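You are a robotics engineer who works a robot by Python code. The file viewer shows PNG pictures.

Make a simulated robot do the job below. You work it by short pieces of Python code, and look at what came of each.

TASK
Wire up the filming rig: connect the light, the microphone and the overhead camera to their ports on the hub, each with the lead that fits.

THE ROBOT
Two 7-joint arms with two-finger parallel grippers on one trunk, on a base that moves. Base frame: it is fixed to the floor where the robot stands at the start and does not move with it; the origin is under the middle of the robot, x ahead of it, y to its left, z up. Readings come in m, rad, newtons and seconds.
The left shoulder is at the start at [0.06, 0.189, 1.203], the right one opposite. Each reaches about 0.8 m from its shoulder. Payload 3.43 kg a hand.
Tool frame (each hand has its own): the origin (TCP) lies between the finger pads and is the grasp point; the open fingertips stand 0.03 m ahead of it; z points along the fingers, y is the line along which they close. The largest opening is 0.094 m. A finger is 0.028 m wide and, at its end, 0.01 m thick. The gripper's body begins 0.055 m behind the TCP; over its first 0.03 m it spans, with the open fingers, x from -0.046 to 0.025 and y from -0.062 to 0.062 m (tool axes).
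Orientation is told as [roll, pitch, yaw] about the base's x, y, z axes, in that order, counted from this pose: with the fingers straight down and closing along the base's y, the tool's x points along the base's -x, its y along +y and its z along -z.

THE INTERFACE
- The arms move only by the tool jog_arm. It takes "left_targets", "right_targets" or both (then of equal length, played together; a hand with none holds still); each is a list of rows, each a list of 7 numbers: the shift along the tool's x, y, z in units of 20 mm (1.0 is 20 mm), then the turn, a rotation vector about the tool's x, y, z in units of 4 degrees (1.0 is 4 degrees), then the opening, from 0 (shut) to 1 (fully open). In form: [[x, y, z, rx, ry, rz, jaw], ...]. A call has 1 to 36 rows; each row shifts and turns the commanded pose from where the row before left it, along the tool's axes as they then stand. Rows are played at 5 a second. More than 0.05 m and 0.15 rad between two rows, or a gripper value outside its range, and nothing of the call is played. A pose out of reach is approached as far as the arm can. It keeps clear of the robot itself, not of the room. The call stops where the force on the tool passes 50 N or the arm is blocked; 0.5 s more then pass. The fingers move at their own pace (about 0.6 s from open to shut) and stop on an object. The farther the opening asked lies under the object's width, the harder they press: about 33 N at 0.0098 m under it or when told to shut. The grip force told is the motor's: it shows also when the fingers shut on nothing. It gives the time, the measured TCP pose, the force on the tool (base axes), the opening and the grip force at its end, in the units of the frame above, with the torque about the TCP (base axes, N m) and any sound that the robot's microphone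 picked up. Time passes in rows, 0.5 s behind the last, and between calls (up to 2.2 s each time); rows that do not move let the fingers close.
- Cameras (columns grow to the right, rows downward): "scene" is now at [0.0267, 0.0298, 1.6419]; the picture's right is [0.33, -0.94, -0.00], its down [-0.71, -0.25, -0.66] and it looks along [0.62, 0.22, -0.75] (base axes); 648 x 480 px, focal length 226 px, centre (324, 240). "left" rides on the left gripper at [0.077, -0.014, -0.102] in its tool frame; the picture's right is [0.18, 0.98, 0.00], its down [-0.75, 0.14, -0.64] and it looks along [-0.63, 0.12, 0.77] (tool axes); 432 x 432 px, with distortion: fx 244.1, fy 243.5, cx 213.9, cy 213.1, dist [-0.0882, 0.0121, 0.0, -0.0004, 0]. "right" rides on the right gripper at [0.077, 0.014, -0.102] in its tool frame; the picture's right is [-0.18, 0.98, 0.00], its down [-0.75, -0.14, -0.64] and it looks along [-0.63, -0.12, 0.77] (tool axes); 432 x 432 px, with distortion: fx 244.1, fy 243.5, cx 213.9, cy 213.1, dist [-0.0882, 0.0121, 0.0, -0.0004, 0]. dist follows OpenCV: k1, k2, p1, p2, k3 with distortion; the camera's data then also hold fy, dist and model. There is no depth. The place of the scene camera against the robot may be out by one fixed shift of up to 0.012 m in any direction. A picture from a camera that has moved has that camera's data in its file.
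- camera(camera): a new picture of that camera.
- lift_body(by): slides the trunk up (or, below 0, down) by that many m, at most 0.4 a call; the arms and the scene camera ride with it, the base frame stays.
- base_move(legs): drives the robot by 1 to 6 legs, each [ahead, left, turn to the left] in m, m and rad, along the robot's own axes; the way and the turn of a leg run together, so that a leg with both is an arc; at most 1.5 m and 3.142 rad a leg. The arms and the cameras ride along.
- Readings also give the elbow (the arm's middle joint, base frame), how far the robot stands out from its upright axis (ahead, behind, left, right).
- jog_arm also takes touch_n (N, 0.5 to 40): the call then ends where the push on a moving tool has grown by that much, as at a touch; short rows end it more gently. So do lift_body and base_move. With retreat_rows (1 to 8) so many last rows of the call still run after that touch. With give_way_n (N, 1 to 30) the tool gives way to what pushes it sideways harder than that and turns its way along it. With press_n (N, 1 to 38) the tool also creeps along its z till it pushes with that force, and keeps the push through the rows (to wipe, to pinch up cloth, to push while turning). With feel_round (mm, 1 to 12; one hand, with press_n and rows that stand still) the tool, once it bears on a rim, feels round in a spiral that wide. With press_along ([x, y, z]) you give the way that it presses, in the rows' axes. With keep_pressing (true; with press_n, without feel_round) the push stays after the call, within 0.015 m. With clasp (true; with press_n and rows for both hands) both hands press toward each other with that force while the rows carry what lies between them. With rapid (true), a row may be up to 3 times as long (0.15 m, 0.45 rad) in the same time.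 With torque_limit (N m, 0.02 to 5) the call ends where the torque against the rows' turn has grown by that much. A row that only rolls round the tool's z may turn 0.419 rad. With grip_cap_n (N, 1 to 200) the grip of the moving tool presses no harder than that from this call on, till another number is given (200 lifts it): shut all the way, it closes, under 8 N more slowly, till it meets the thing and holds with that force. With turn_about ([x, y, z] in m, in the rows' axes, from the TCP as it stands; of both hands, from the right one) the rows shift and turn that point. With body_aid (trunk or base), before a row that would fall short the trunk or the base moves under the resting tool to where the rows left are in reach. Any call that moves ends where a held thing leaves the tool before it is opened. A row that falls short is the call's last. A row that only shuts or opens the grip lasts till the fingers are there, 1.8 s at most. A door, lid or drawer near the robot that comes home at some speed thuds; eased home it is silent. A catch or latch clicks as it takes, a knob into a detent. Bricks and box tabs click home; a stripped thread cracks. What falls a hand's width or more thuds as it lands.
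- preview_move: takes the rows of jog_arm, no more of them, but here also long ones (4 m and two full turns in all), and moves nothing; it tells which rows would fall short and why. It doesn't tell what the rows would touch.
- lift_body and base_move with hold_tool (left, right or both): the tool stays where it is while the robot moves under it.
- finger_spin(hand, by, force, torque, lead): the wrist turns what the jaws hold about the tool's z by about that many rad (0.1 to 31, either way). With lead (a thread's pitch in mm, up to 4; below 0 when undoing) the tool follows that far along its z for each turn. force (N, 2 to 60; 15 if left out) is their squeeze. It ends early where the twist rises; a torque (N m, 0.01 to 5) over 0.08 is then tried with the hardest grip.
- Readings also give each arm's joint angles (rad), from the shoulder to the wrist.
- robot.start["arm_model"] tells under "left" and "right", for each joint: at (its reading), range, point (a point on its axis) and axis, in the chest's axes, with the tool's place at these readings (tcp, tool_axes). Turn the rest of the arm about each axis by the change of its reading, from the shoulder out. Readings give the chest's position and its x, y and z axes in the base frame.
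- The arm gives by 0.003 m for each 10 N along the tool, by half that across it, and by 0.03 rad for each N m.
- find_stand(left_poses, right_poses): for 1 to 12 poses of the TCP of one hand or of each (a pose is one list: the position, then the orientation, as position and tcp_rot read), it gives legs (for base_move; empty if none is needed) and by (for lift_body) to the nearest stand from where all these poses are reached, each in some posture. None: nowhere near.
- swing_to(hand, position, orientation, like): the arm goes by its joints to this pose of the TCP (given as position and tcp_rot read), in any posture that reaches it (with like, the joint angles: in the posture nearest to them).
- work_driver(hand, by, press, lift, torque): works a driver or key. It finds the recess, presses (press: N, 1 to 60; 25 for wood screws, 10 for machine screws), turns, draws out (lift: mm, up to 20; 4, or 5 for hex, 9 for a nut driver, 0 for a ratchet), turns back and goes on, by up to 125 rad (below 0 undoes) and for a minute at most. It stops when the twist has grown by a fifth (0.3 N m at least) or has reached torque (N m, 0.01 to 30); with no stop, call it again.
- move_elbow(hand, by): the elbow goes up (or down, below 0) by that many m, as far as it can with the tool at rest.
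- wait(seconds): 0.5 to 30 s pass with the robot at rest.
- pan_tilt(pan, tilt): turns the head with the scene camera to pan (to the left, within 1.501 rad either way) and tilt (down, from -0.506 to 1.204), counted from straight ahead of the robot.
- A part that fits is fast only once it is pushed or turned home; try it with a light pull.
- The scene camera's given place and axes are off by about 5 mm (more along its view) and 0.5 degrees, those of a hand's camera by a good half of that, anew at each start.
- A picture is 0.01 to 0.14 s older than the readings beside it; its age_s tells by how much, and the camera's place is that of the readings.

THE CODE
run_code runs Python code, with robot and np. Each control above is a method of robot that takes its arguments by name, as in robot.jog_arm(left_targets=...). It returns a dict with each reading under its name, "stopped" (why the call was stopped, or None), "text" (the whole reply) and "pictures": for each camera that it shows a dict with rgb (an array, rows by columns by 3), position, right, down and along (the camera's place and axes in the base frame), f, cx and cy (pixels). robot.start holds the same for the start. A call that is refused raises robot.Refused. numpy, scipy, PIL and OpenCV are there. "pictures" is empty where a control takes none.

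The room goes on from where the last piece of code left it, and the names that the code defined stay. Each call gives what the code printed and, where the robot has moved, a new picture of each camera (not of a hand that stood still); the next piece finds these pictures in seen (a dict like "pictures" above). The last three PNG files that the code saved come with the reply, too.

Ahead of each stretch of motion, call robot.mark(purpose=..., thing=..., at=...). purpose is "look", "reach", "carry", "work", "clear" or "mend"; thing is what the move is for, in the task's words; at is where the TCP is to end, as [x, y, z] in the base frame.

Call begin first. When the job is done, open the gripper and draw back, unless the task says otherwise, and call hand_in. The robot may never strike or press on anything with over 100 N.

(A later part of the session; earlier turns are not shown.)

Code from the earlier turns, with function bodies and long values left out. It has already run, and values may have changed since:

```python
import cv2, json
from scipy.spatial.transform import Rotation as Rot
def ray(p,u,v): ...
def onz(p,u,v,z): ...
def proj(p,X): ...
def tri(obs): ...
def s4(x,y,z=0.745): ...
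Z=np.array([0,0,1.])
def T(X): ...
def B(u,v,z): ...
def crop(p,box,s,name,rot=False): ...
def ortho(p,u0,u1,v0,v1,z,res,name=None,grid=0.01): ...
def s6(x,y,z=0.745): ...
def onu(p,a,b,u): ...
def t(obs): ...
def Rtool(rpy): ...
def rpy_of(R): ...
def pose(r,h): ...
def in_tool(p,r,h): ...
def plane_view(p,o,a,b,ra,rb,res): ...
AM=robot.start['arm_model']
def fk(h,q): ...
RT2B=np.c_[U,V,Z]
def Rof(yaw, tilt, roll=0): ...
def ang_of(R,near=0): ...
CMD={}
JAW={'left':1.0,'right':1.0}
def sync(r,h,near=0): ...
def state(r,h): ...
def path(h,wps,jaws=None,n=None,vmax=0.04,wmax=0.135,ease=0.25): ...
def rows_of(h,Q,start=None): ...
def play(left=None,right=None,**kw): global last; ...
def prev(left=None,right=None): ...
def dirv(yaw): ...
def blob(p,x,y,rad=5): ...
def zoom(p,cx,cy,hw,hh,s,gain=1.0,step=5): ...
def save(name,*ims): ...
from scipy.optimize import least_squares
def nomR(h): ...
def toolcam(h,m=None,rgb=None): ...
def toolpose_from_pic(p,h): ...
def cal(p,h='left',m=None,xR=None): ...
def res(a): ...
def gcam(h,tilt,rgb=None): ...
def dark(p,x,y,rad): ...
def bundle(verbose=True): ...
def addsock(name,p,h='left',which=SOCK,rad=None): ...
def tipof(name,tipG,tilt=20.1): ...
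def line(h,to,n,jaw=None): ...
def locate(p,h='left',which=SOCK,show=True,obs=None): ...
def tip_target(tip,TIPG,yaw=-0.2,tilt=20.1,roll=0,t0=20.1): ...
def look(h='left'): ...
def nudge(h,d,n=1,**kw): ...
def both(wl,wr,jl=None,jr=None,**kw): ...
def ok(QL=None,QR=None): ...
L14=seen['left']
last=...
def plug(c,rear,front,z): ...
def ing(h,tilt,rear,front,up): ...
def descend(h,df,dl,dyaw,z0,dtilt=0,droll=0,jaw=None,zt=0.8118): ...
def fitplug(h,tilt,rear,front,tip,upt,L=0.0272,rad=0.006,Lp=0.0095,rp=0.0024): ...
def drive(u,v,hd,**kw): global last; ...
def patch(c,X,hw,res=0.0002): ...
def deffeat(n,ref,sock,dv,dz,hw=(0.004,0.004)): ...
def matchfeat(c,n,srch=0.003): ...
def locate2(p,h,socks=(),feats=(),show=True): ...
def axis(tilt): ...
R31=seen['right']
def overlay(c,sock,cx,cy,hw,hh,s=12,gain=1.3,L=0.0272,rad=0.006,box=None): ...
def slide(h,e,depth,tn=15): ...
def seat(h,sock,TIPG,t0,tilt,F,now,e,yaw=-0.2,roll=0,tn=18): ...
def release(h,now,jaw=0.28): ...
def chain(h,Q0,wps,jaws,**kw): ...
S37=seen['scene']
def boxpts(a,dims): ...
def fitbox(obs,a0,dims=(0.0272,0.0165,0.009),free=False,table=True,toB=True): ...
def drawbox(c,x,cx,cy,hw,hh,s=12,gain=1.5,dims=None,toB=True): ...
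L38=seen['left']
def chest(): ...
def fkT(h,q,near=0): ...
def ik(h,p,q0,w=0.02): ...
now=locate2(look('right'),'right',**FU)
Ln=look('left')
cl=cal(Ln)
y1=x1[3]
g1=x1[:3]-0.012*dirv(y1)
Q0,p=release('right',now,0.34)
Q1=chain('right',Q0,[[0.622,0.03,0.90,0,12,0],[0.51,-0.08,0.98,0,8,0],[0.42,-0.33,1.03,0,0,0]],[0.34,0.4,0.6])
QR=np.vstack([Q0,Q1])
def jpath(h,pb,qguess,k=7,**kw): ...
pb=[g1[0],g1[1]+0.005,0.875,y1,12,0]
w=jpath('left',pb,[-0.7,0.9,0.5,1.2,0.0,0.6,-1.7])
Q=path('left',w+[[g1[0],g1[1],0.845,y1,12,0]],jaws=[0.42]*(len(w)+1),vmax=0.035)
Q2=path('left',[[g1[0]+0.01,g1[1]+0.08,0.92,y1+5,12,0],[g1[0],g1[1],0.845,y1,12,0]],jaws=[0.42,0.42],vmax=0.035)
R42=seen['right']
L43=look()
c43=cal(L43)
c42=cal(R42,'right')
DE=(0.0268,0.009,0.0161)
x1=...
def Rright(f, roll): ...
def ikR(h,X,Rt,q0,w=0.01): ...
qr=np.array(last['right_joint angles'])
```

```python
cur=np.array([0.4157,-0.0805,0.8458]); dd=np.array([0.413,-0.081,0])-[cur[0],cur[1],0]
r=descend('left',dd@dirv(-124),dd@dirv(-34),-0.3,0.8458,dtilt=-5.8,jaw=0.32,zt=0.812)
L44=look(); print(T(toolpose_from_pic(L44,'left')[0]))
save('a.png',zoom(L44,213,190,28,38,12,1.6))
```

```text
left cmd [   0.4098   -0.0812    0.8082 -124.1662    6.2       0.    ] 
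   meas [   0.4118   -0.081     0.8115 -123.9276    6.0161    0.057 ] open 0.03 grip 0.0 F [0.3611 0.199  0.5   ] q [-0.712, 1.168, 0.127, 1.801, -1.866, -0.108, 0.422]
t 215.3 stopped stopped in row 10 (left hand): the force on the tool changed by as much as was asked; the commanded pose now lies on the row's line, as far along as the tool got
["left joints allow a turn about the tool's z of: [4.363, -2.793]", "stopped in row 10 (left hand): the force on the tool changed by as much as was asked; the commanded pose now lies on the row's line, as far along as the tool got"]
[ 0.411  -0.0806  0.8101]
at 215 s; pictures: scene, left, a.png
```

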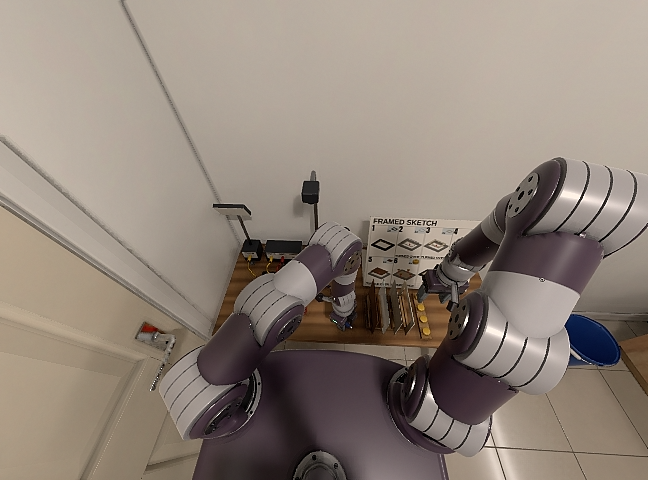

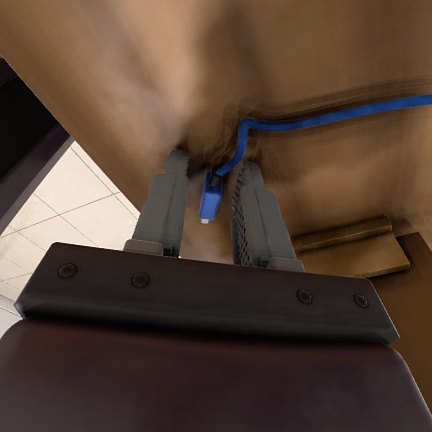

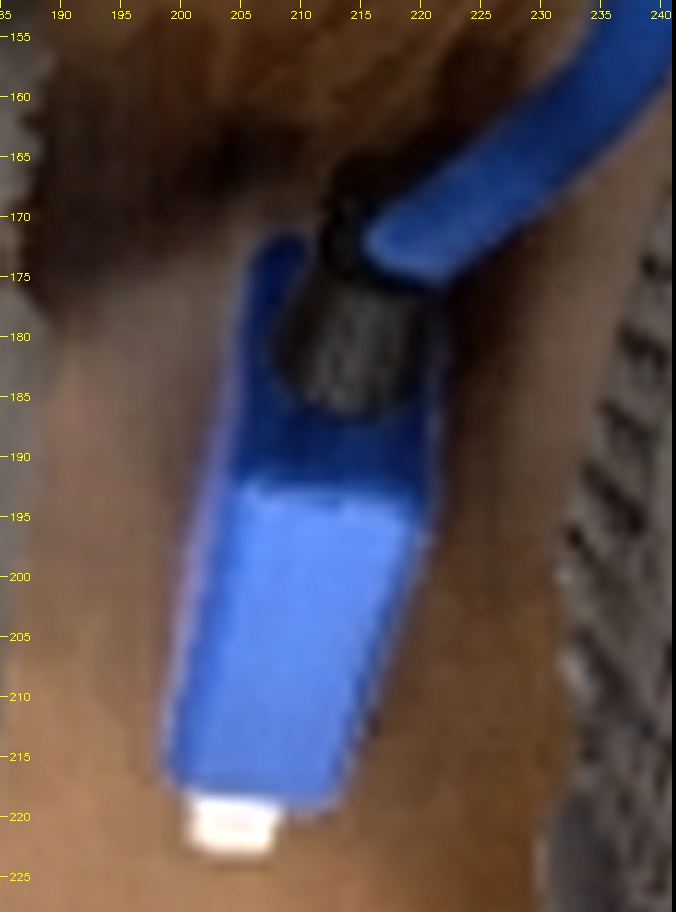

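```python
DE=(0.0268,0.0096,0.0163)
G6=gcam('left',6.0,L44['rgb'])
xg=fitbox([(G6,(-1,-1,1),(203.7,192)),(G6,(-1,1,1),(221.5,194.3)),(G6,(1,-1,1),(198.5,217.5)),(G6,(1,1,1),(213.3,219.8)),(G6,(-1,-1,-1),(206.3,170.5))],[0.013,0,-0.02,0,-8,0],dims=DE,table=-0.0298,toB=False)
p=CMD['left'].copy(); p[2]+=0.0004
r=play(np.array([[*p,0.15],[*p,0.0],[*p,0.0]]))
L45=look()
save('a.png',drawbox(G6,xg,213,195,20,35,12,dims=DE,toB=False),zoom(L45,213,195,20,35,12,2))
```

```text
centre [ 0.0114  0.001  -0.0194] yaw,pitch,roll [  0.7285 -10.3211   0.5676] [] cost 0.6
left cmd [   0.4098   -0.0812    0.8119 -124.1662    6.2       0.    ] 
   meas [   0.4111   -0.0813    0.8127 -123.9144    6.4172    0.1708] open 0.009 grip 33.0 F [-0.5283 -0.9005  0.2   ] q [-0.709, 1.15, 0.157, 1.787, -1.841, -0.113, 0.393]
t 216.5 stopped None
["left joints allow a turn about the tool's z of: [4.363, -2.793]"]
at 217 s; pictures: scene, left, a.png
```

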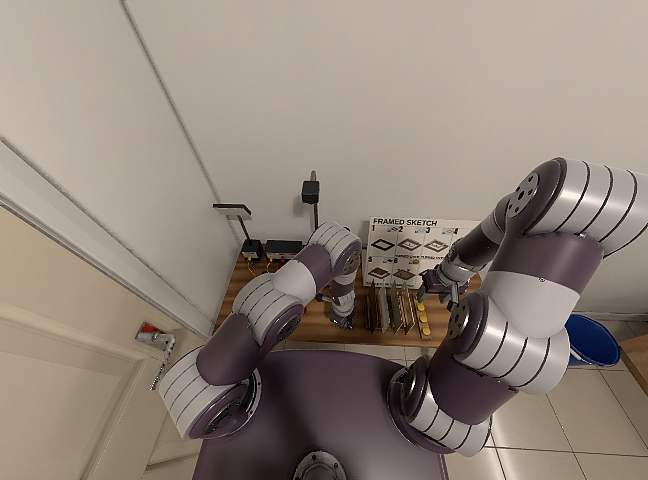

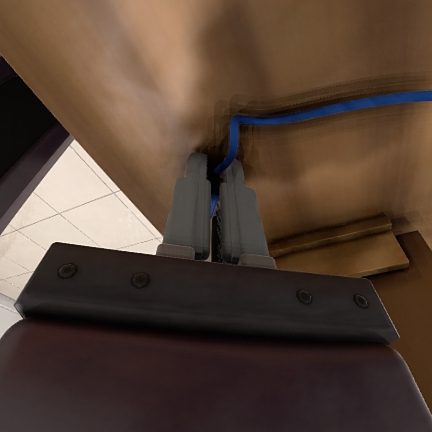

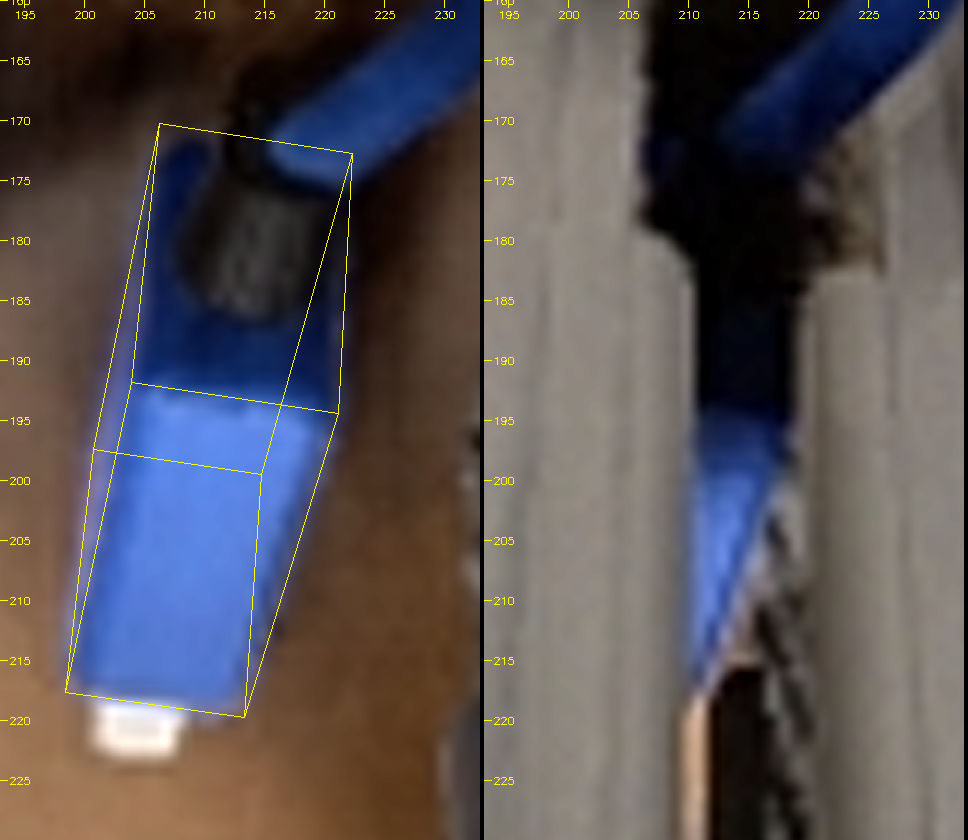

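```python
FACE=[0.0246,0.0,-0.0221]   # in the 6 degree grip frame
F0=np.array([0.46,-0.03,0.945]); f=dirv(-90)*np.cos(np.radians(40))+Z*np.sin(np.radians(40))
tl=tip_target(F0,FACE,yaw=-90,tilt=56.3,t0=6.0); tr=np.r_[F0+f*(0.03+0.035),-90,-50,0]; print(tl,tr)
QL,QR=both([[0.415,-0.075,0.865,-120,12,0],tl],[[0.44,-0.22,1.03,-50,-25,0],tr],jr=[0.4,0.28],vmax=0.03,wmax=0.11)
if ok(QL,QR):
    robot.mark(purpose="carry",thing="the blue plug to the right hand, to turn it flat",at=list(B(*tl[:3])))
    r=play(QL,QR)
```

```text
[  0.46     0.0027   0.9402 -90.      56.3      0.    ] [  0.46    -0.0798   0.9868 -90.     -50.       0.    ]
20 every row is in reach
left cmd [  0.46     0.0027   0.9402 -90.      56.3      0.    ] 
   meas [  0.4603   0.004    0.941  -90.0071  56.0942   0.3516] open 0.0089 grip 32.8 F [ 0.1258 -0.4292  0.    ] q [0.016, 0.897, 0.36, 1.95, -1.532, -0.981, -0.086]
right cmd [  0.46    -0.0798   0.9868 -90.     -50.       0.    ] 
   meas [  0.4607  -0.0794   0.9868 -89.8964 -49.9621  -0.1474] open 0.0272 grip 0.0 F [ 0.8006  0.6075 -0.1   ] q [0.089, 0.693, 0.342, 2.04, 1.421, 0.88, 0.089]
t 221.4 stopped None
["left joints allow a turn about the tool's z of: [3.316, -3.142]", "right joints allow a turn about the tool's z of: [2.967, -3.491]"]
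at 221 s; pictures: scene, right, left
```

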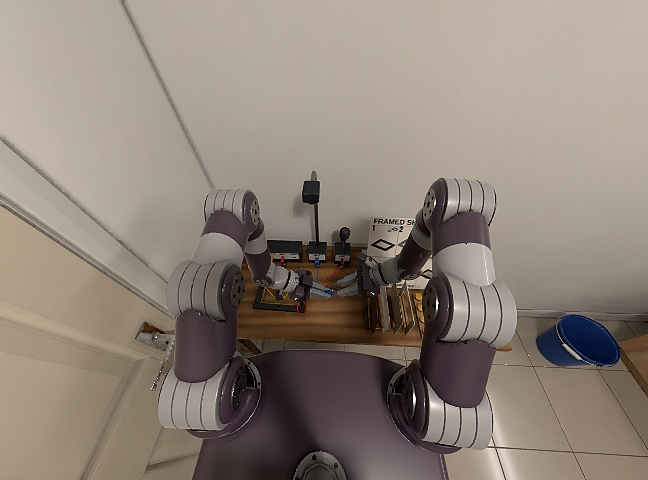

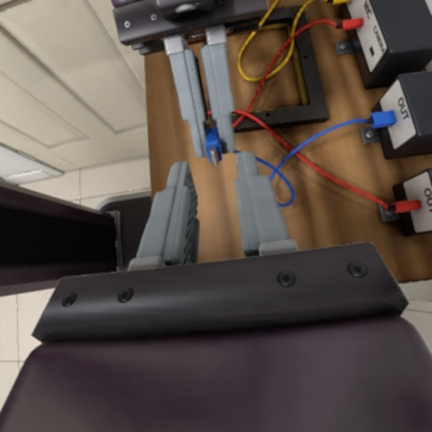

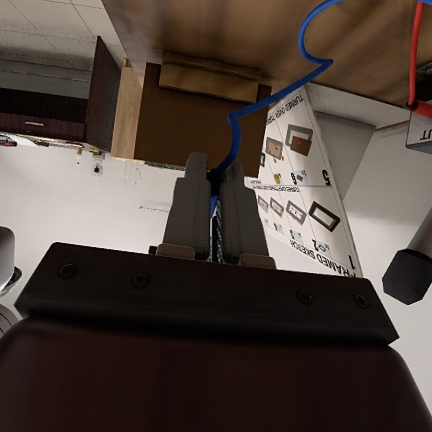

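```python
R46=seen['right']; L46=seen['left']; print(T(toolpose_from_pic(R46,'right')[0]),T(toolpose_from_pic(L46,'left')[0]))
def left_plug_in_right(Rp,Lp,shift=np.zeros(3)):
    xl,Rl=toolpose_from_pic(Lp,'left'); xr,Rr=toolpose_from_pic(Rp,'right')
    M=Rl@Rof(0,6.0).T@RT2B; Rp_=Rot.from_euler('ZYX',[0,10.3,0],degrees=True).as_matrix()
    fc=xl+M@np.array(FACE); return Rr.T@(fc-xr)+shift,Rr.T@M@Rp_
def drawplug(c,fc,Rm,cx,cy,hw,hh,s=14,gain=1.4):
    im=zoom(c,cx,cy,hw,hh,s,gain); o=np.array([int(cx-hw),int(cy-hh)])
    for (x0,x1_,w,h),col in (((-0.0268,0,0.0048,0.00815),(255,255,0)),((0,0.008,0.00225,0.006),(255,0,0))):
        cs=[(x,j*w,k*h) for x in(x0,x1_) for j in(1,-1) for k in(1,-1)]
        for p_ in cs:
            for q_ in cs:
                if sum(a!=b for a,b in zip(p_,q_))==1:
                    q=((proj(c,np.array([fc+Rm@p_,fc+Rm@q_]))-o)*s).astype(int); cv2.line(im,tuple(int(v) for v in q[0]),tuple(int(v) for v in q[1]),col,1)
    return im
fc,Rm=left_plug_in_right(R46,L46); print(fc,Rm)
tc=toolcam('right',rgb=R46['rgb'])
save('a.png',zoom(tc,214,145,24,28,14,1.4),drawplug(tc,fc,Rm,214,145,24,28))
```

```text
[ 0.4619 -0.0789  0.9858] [0.4608 0.0041 0.9393]
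[ 0.0004 -0.001   0.0654] [[-0.0037  0.0072  1.    ]
 [-0.0069  1.     -0.0073]
 [-1.     -0.0069 -0.0036]]
at 221 s; pictures: a.png
```

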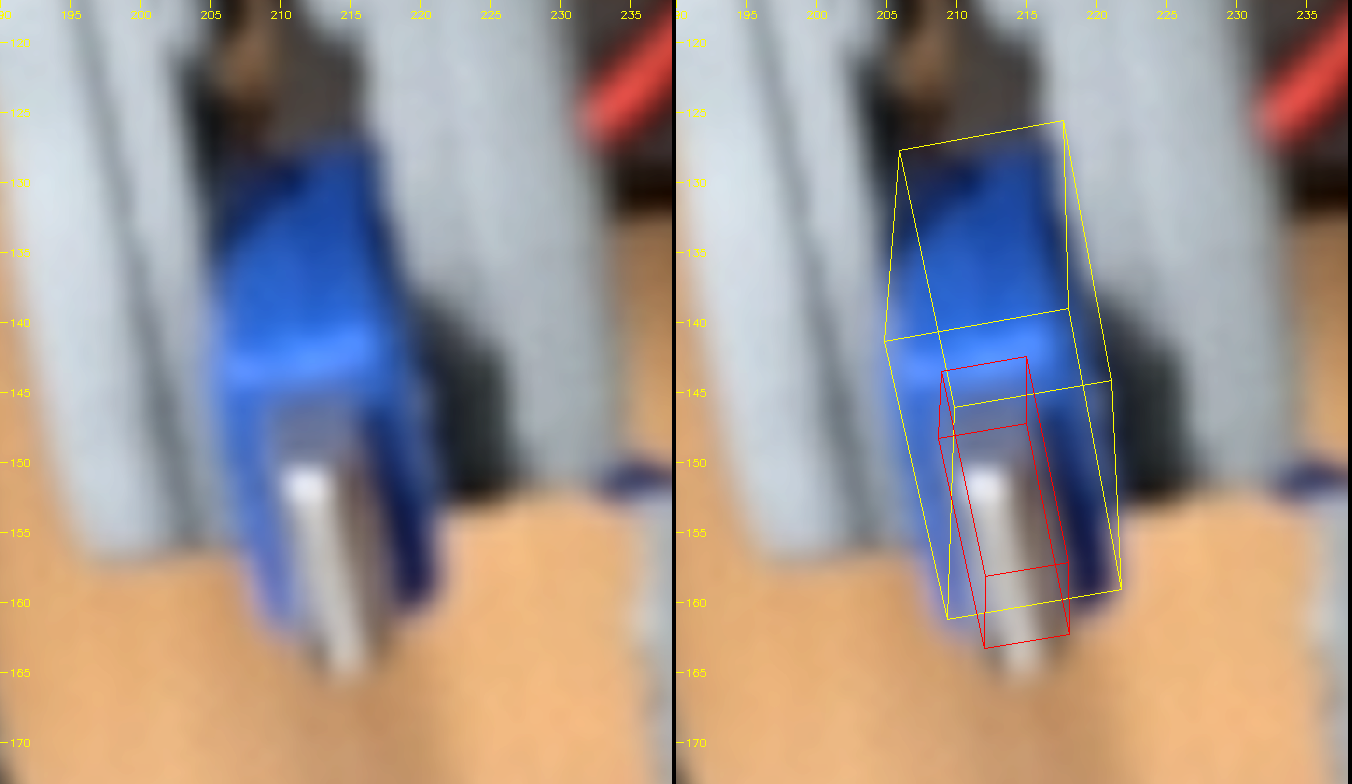

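```python
save('a.png',zoom(L14,232,111,16,13,24,1.1),zoom(L38,222,207,16,13,24,1.1))
q=proj(cal(R31,'right'),B(0.408,-0.009,0.786))[0]; print(q)
save('b.png',zoom(S37,326,322,9,9,40,1.0),zoom(R31,362,123,16,12,24,1.2))
```

```text
[365.4267 122.9531]
at 221 s; pictures: a.png, b.png
```

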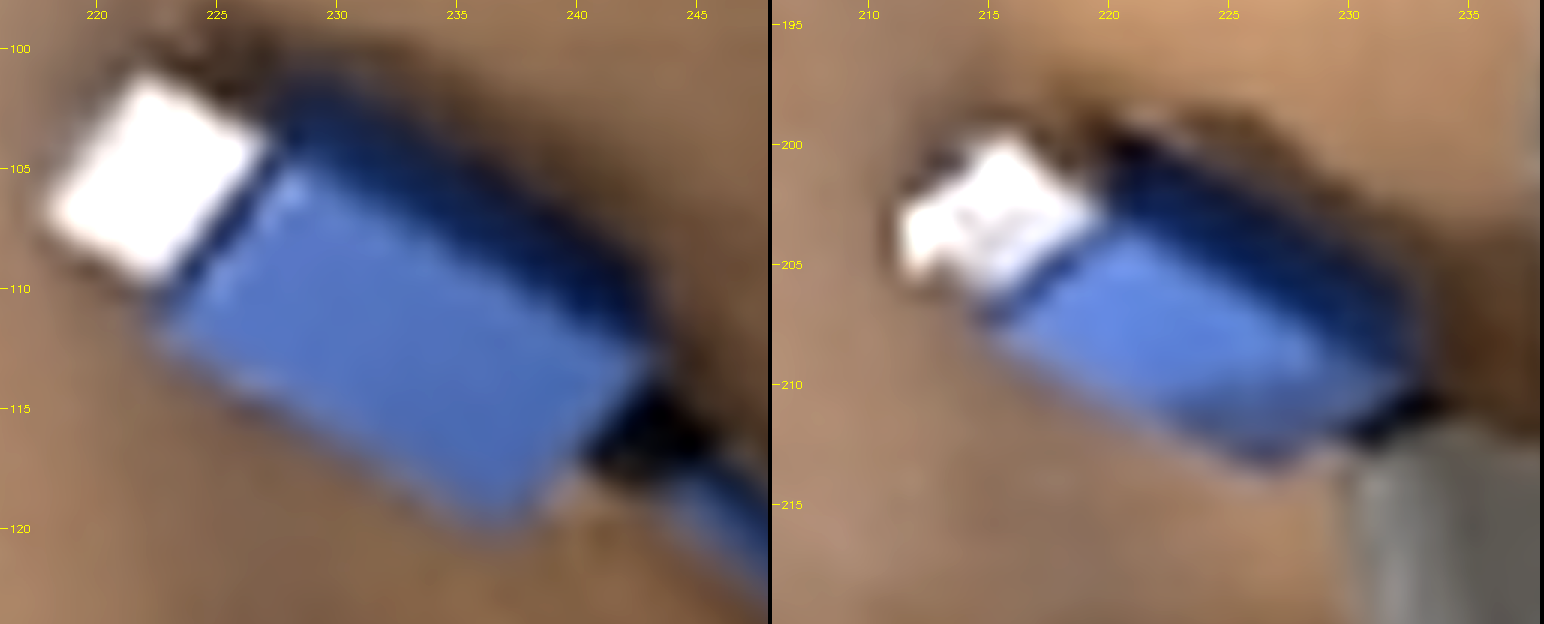

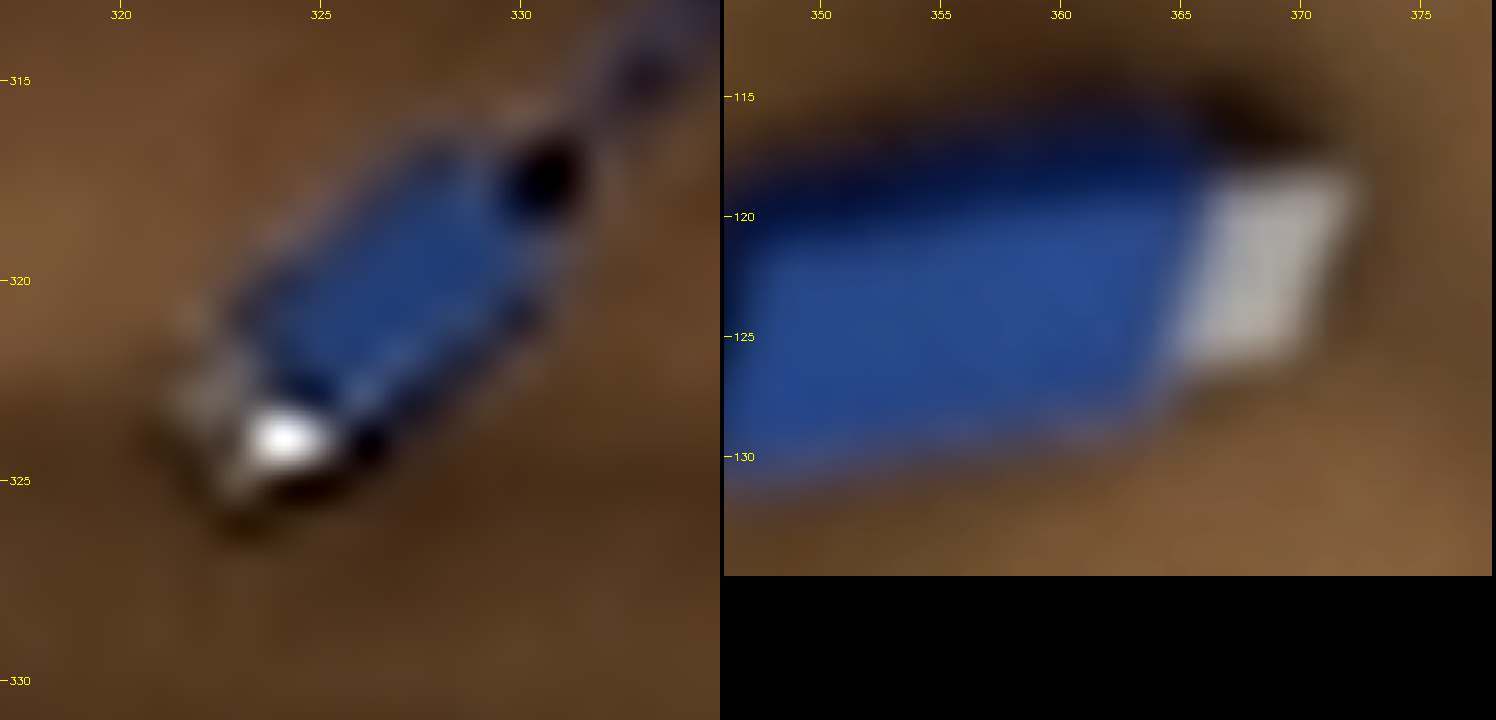

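```python
def tool_move(h,d,n=2,jaw=None,rz=0,**kw):
    p=CMD[h]; R=Rof(*p[3:6]); j0=JAW[h]; j1=j0 if jaw is None else jaw; Q=[]; y=p[3]
    for i in range(1,n+1):
        k=i/n; a=ang_of(R@Rot.from_euler('z',rz*k,degrees=True).as_matrix(),y); y=a[0]
        Q.append([*(p[:3]+T(R@np.array(d))*k),*a,j0+(j1-j0)*k])
    return np.array(Q)
robot.mark(purpose="reach",thing="the blue plug's shell, to turn it flat",at=list(B(*(F0+f*0.031))))
r=play(right=tool_move('right',[-0.0005,-0.001,0.029],4,jaw=0.18))
R47=look('right'); L47=look('left')
fc,Rm=left_plug_in_right(R47,L47); print(fc)
tc=toolcam('right',rgb=R47['rgb'])
save('a.png',zoom(tc,216,165,28,34,12,1.4),drawplug(tc,fc,Rm,216,165,28,34,12))
```

```text
right cmd [  0.459   -0.0579   0.9678 -90.     -50.       0.    ] 
   meas [  0.4615  -0.0565   0.9677 -89.8824 -50.2485  -0.1099] open 0.0174 grip 0.2 F [-0.424   0.0155 -0.2   ] q [0.017, 0.712, 0.379, 2.007, 1.508, 0.878, 0.056]
t 222.9 stopped None
["right joints allow a turn about the tool's z of: [2.967, -3.491]"]
[-0.0013 -0.0007  0.0373]
at 223 s; pictures: scene, right, a.png
```

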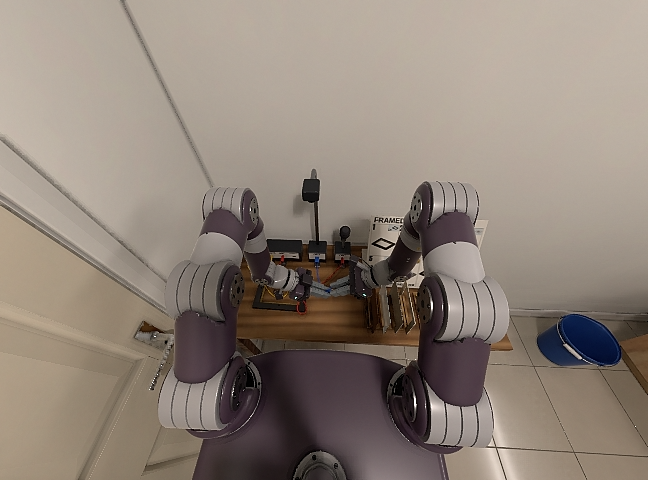

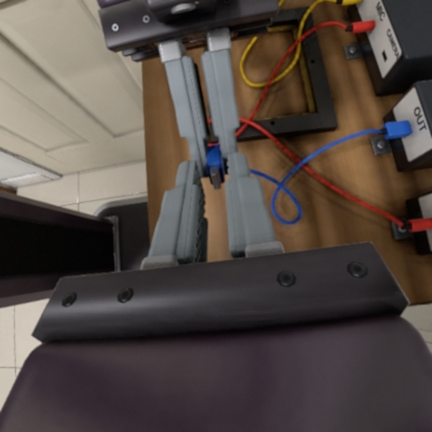

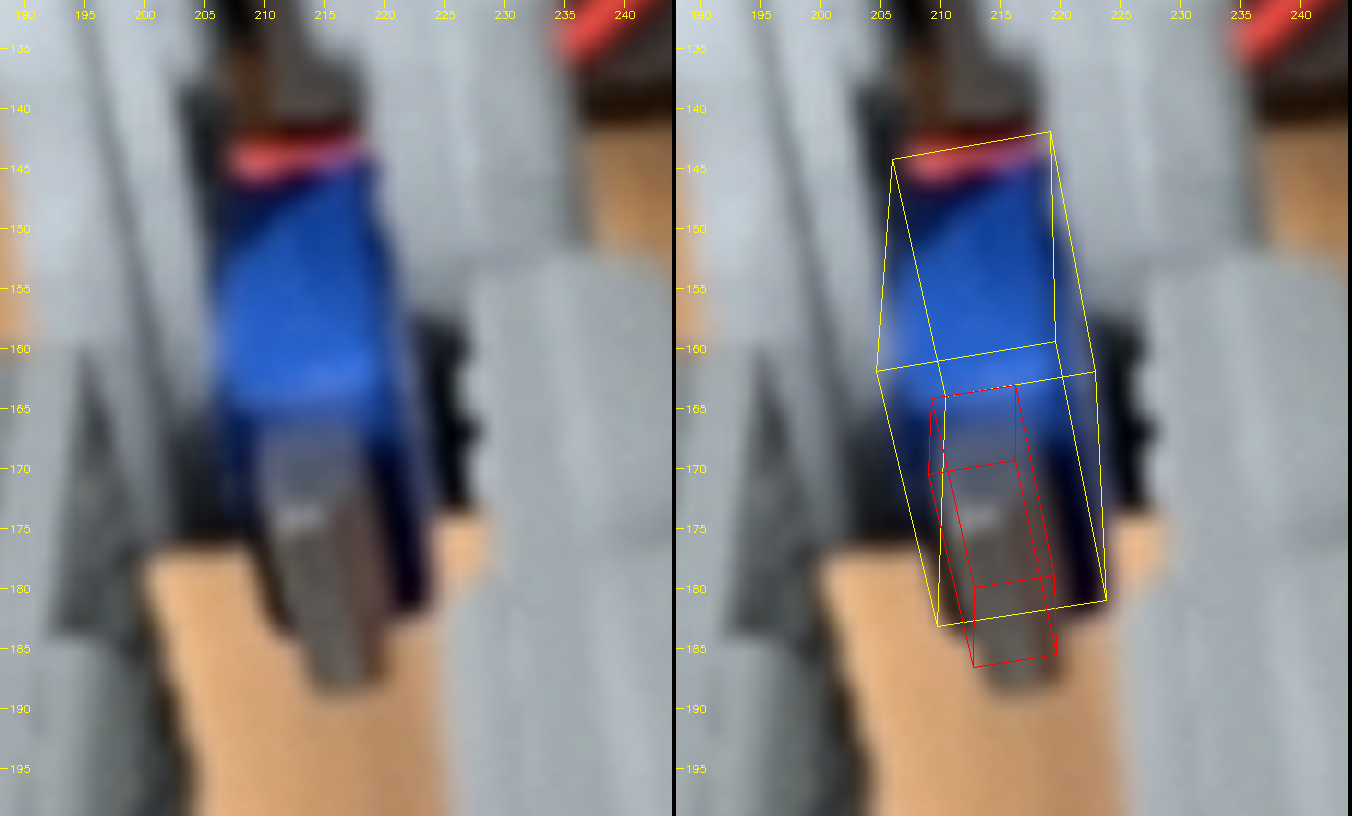

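```python
Q=tool_move('right',[-0.0018,-0.0005,0.0057],2); Q=np.vstack([Q,[[*Q[-1][:6],0]],[[*Q[-1][:6],0]]])
r=play(right=Q); print('left F',T(r['left_force']))
R48=look('right'); L48=look('left')
fc,Rm=left_plug_in_right(R48,L48); print(fc)
save('a.png',zoom(R48,216,165,28,34,12,1.4),zoom(look('scene'),332,291,22,14,18,1.6))
```

```text
right cmd [  0.4585  -0.0547   0.9627 -90.     -50.       0.    ] 
   meas [  0.4609  -0.0533   0.963  -89.7943 -50.2488  -0.1832] open 0.0087 grip 32.9 F [ 0.5446 -0.586  -0.9   ] q [0.009, 0.726, 0.386, 1.995, 1.525, 0.878, 0.045]
t 224.3 stopped None
["right joints allow a turn about the tool's z of: [2.967, -3.491]"]
left F [-0.3818 -0.7643  0.1   ]
[ 0.0011 -0.0013  0.0307]
at 224 s; pictures: scene, right, a.png
```

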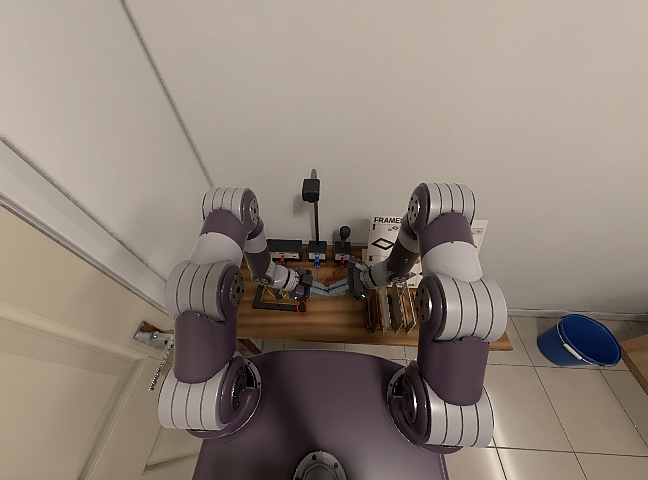

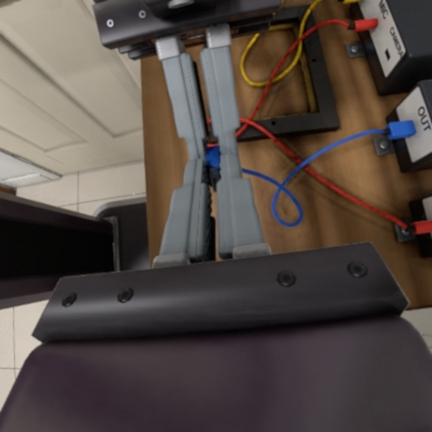

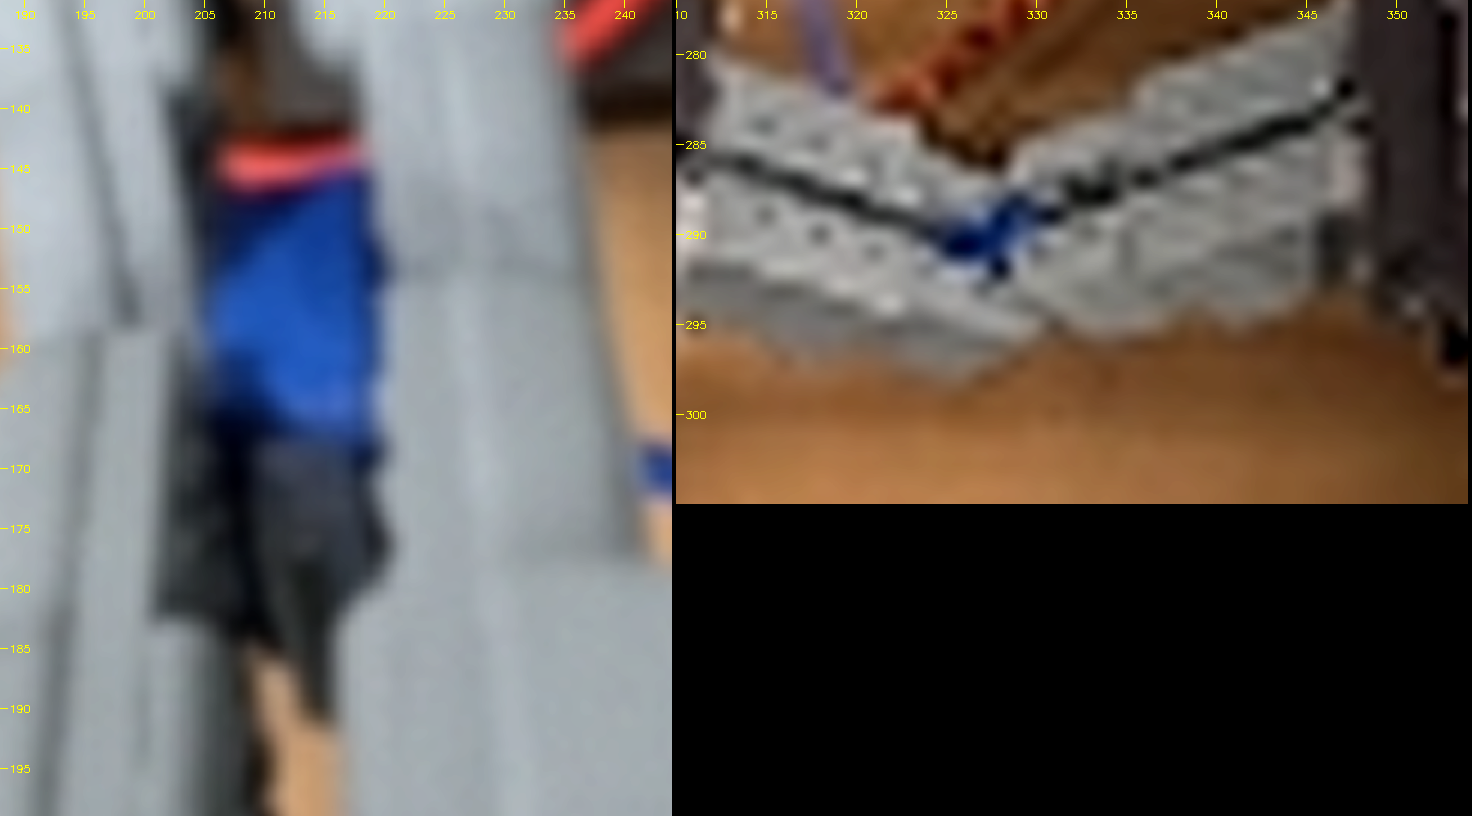

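```python
import inspect
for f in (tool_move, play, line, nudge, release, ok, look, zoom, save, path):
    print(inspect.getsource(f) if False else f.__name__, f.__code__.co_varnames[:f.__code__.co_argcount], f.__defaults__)
print(CMD, JAW)
pl=look('left'); pr=look('right'); ps=look('scene')
from PIL import Image
save('a', zoom(pl,214,260,110,110,4,1.3), zoom(pr,214,260,110,110,4,1.3))
save('b', pl['rgb'], pr['rgb'])
```

```text
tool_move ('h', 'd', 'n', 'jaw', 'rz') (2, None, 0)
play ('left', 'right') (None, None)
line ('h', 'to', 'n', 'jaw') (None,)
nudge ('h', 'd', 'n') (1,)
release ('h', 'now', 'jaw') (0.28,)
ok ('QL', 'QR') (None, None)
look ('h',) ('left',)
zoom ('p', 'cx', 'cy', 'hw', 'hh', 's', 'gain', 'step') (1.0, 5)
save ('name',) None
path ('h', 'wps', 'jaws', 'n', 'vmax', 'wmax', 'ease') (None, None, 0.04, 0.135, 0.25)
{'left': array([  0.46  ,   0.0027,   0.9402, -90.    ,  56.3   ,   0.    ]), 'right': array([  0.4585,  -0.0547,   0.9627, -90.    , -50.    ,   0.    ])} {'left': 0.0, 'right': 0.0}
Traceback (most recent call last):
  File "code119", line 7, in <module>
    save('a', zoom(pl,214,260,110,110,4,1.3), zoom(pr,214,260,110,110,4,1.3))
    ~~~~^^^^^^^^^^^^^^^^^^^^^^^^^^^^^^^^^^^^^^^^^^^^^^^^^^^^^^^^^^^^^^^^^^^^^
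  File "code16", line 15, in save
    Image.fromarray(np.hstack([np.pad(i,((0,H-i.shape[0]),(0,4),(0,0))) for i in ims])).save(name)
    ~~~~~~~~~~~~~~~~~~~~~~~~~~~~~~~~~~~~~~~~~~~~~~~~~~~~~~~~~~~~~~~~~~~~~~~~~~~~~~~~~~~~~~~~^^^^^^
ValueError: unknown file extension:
at 224 s; pictures: none, as the robot has not moved
```

```python
save('a.png', zoom(pl,214,260,110,110,4,1.3), zoom(pr,214,260,110,110,4,1.3))
save('b.png', pl['rgb'], pr['rgb'], ps['rgb'])
```

```text
at 224 s; pictures: a.png, b.png
```

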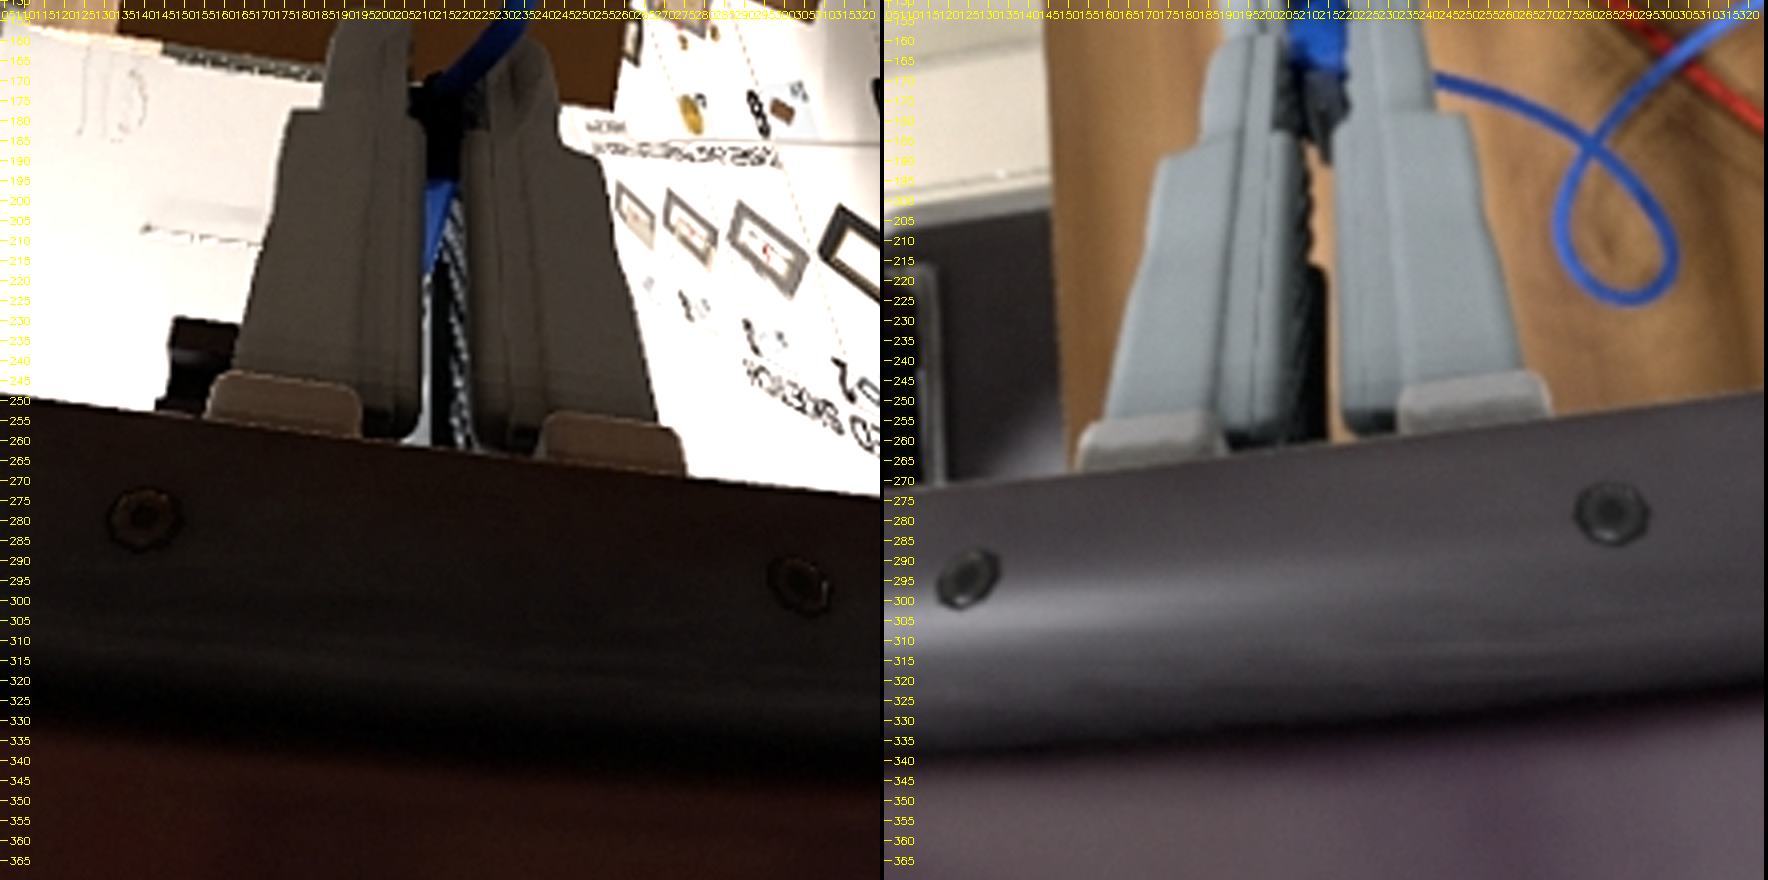

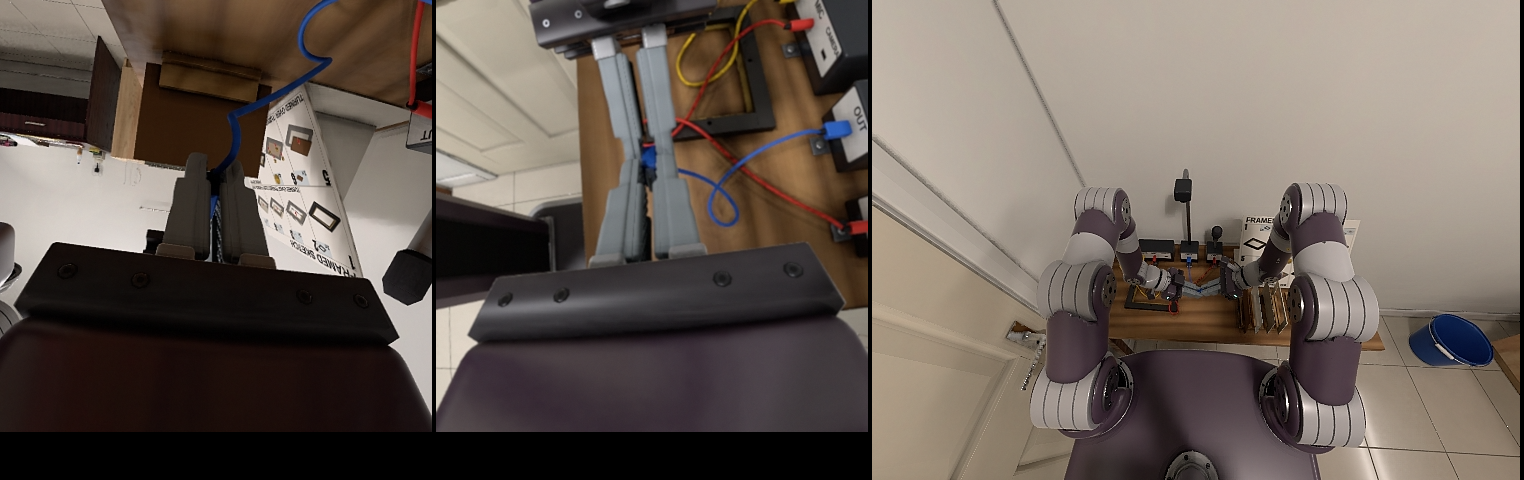

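```python
robot.mark(purpose="work", thing="blue lead's plug (turn it flat for the hub's CAMERA port)", at=[float(x) for x in B(*CMD['right'][:3])])
QL=line('left',CMD['left'],3,jaw=0.32)
r=play(left=QL)
print(r['text'][:1500])
pl=look('left'); pr=look('right')
save('a.png', zoom(pl,214,200,70,70,6,1.6), zoom(pr,214,170,70,70,6,1.3))
```

```text
left cmd [  0.46     0.0027   0.9402 -90.      56.3      0.    ] 
   meas [  0.4599   0.0044   0.9401 -89.9873  56.1509   0.2872] open 0.0298 grip 0.1 F [-0.3981  0.7222  0.1   ] q [0.014, 0.881, 0.354, 1.96, -1.541, -0.981, -0.073]
t 225.3 stopped None
["left joints allow a turn about the tool's z of: [3.142, -3.142]"]
time_s: 225.3
left_position: [0.3098, 0.3399, 0.9401]
left_tcp_rot: [0.009, -0.98, -0.756]
left_force: [-0.8, 0.2, 0.1]
left_mean force: [0.23, 0.03, -0.09]
left_torque: [-0.02, 0.02, -0.01]
left_opening: 0.0298
left_grip_force: 0.1
left_joint angles: [0.014, 0.881, 0.354, 1.96, -1.541, -0.981, -0.073]
left_elbow: [0.1695, 0.4389, 1.3264]
right_position: [0.3529, 0.3014, 0.9631]
right_tcp_rot: [-0.005, 0.877, -0.751]
right_force: [0.4, -0.3, -0.3]
right_mean force: [0.21, -0.28, -0.26]
right_torque: [-0.02, 0.03, 0.01]
right_opening: 0.0087
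right_grip_force: 33.0
right_joint angles: [0.009, 0.726, 0.386, 1.995, 1.525, 0.878, 0.047]
right_elbow: [0.4365, 0.1625, 1.3652]
left joints allow a turn about the tool's z of: [3.142, -3.142]
trunk travel left (down, up): [-0.777, 0.213]
robot x, y, heading: [0.076, 0.0584, 0.819]
stands out: [0.425, 0.244, 0.259, 0.255]
chest position: [0.0784, 0.0589, 1.2065]
chest axes: [[0.6843, 0.7292, -0.0019], [-0.7292, 0.6843, 0.0], [0.0013, 0.0014, 1.0]]
head pan, tilt: [0.051, 0.902]
at 225 s; pictures: scene, left, a.png
```

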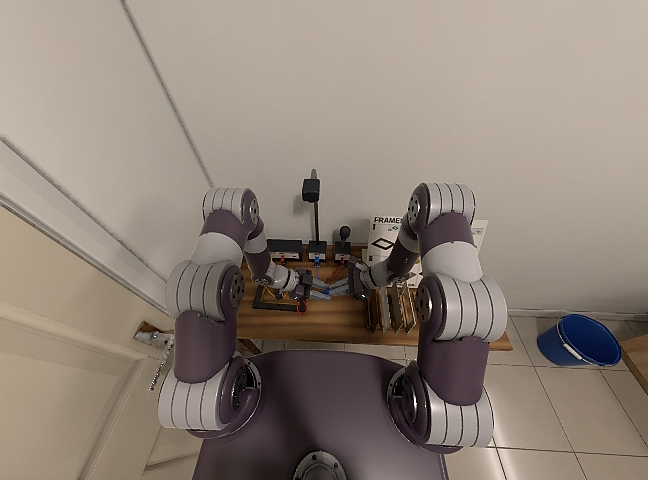

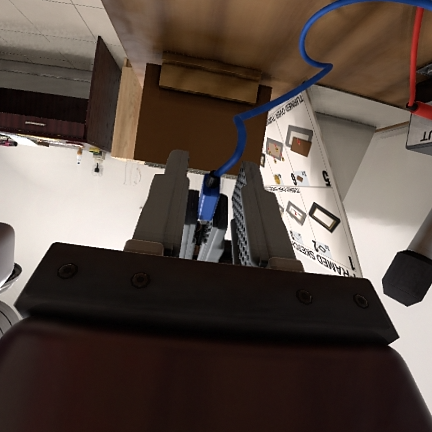

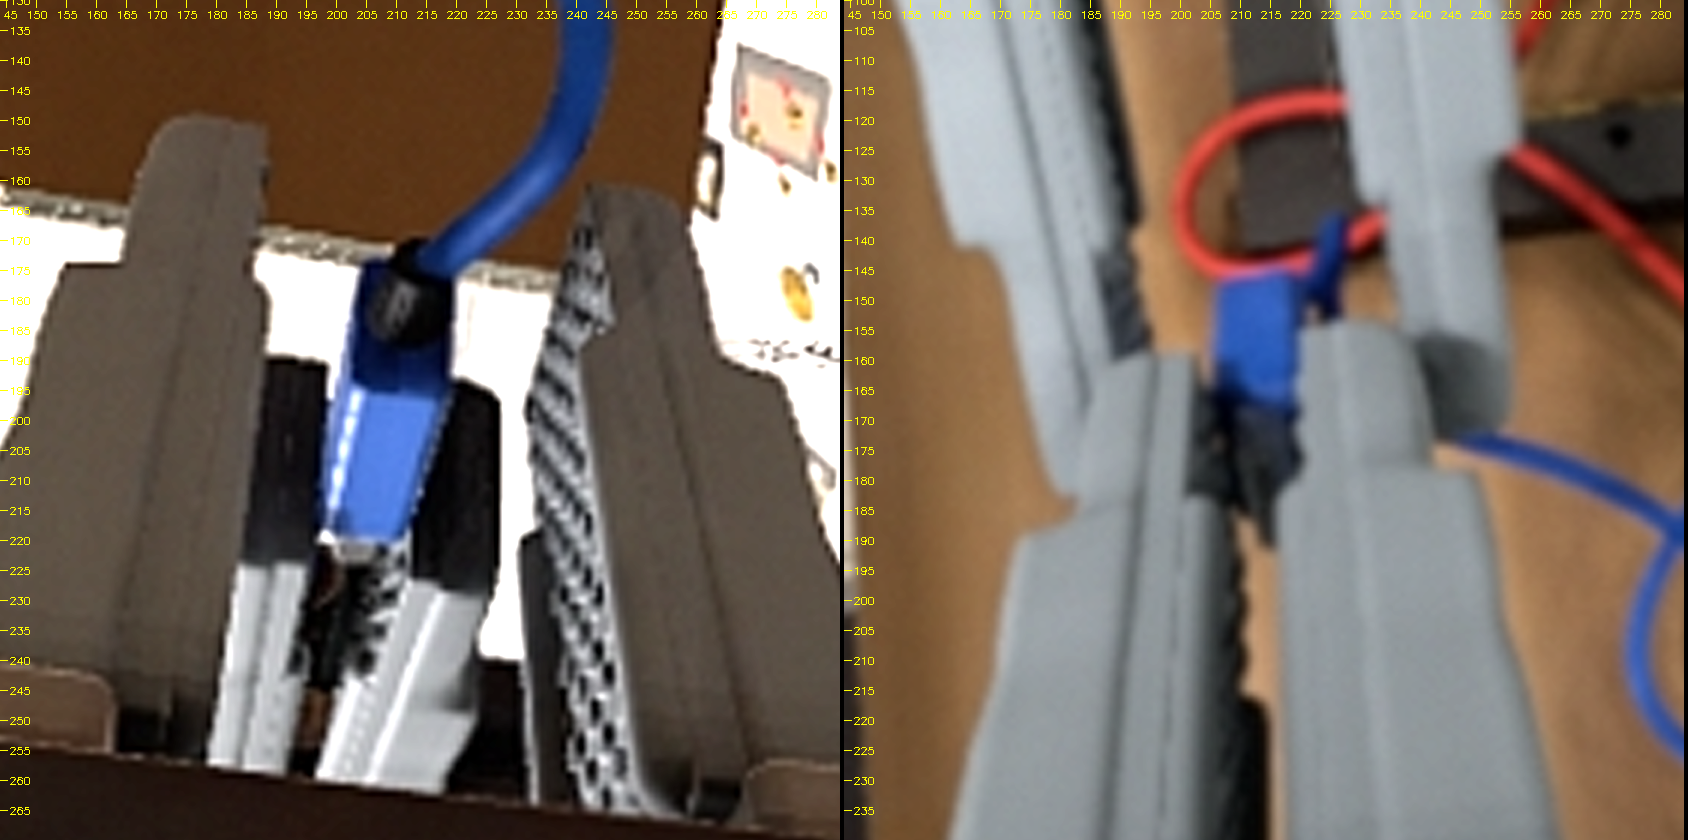

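```python
keep=dict(CMD); keep={k:v.copy() for k,v in CMD.items()}
QR=tool_move('right',[0,0,0],12,rz=-90)
print(type(QR), len(QR))
print(ok(None,QR))
```

```text
<class 'numpy.ndarray'> 12
12 every row is in reach
True
at 225 s; pictures: scene
```

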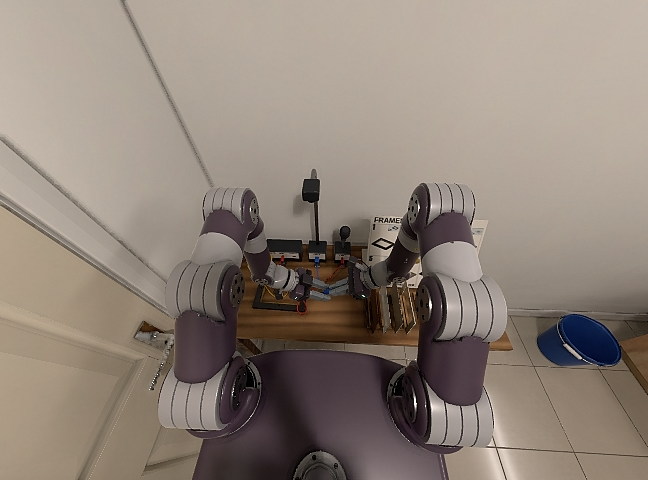

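```python
r=play(right=QR)
pl=look('left'); pr=look('right')
save('a.png', zoom(pl,214,200,70,70,6,1.6), zoom(pr,214,170,70,70,6,1.3))
print(CMD)
```

```text
right cmd [ 0.4585 -0.0547  0.9627 -0.     -0.     50.    ] 
   meas [ 0.461  -0.0525  0.9622  0.503   0.3593 50.3624] open 0.0087 grip 33.2 F [-0.3611 -0.199   0.7   ] q [0.007, 0.567, 0.663, 1.822, 1.487, 0.881, -1.463]
t 228.1 stopped None
["right joints allow a turn about the tool's z of: [4.538, -1.92]"]
{'left': array([  0.46  ,   0.0027,   0.9402, -90.    ,  56.3   ,   0.    ]), 'right': array([ 0.4585, -0.0547,  0.9627, -0.    , -0.    , 50.    ])}
at 229 s; pictures: scene, right, a.png
```

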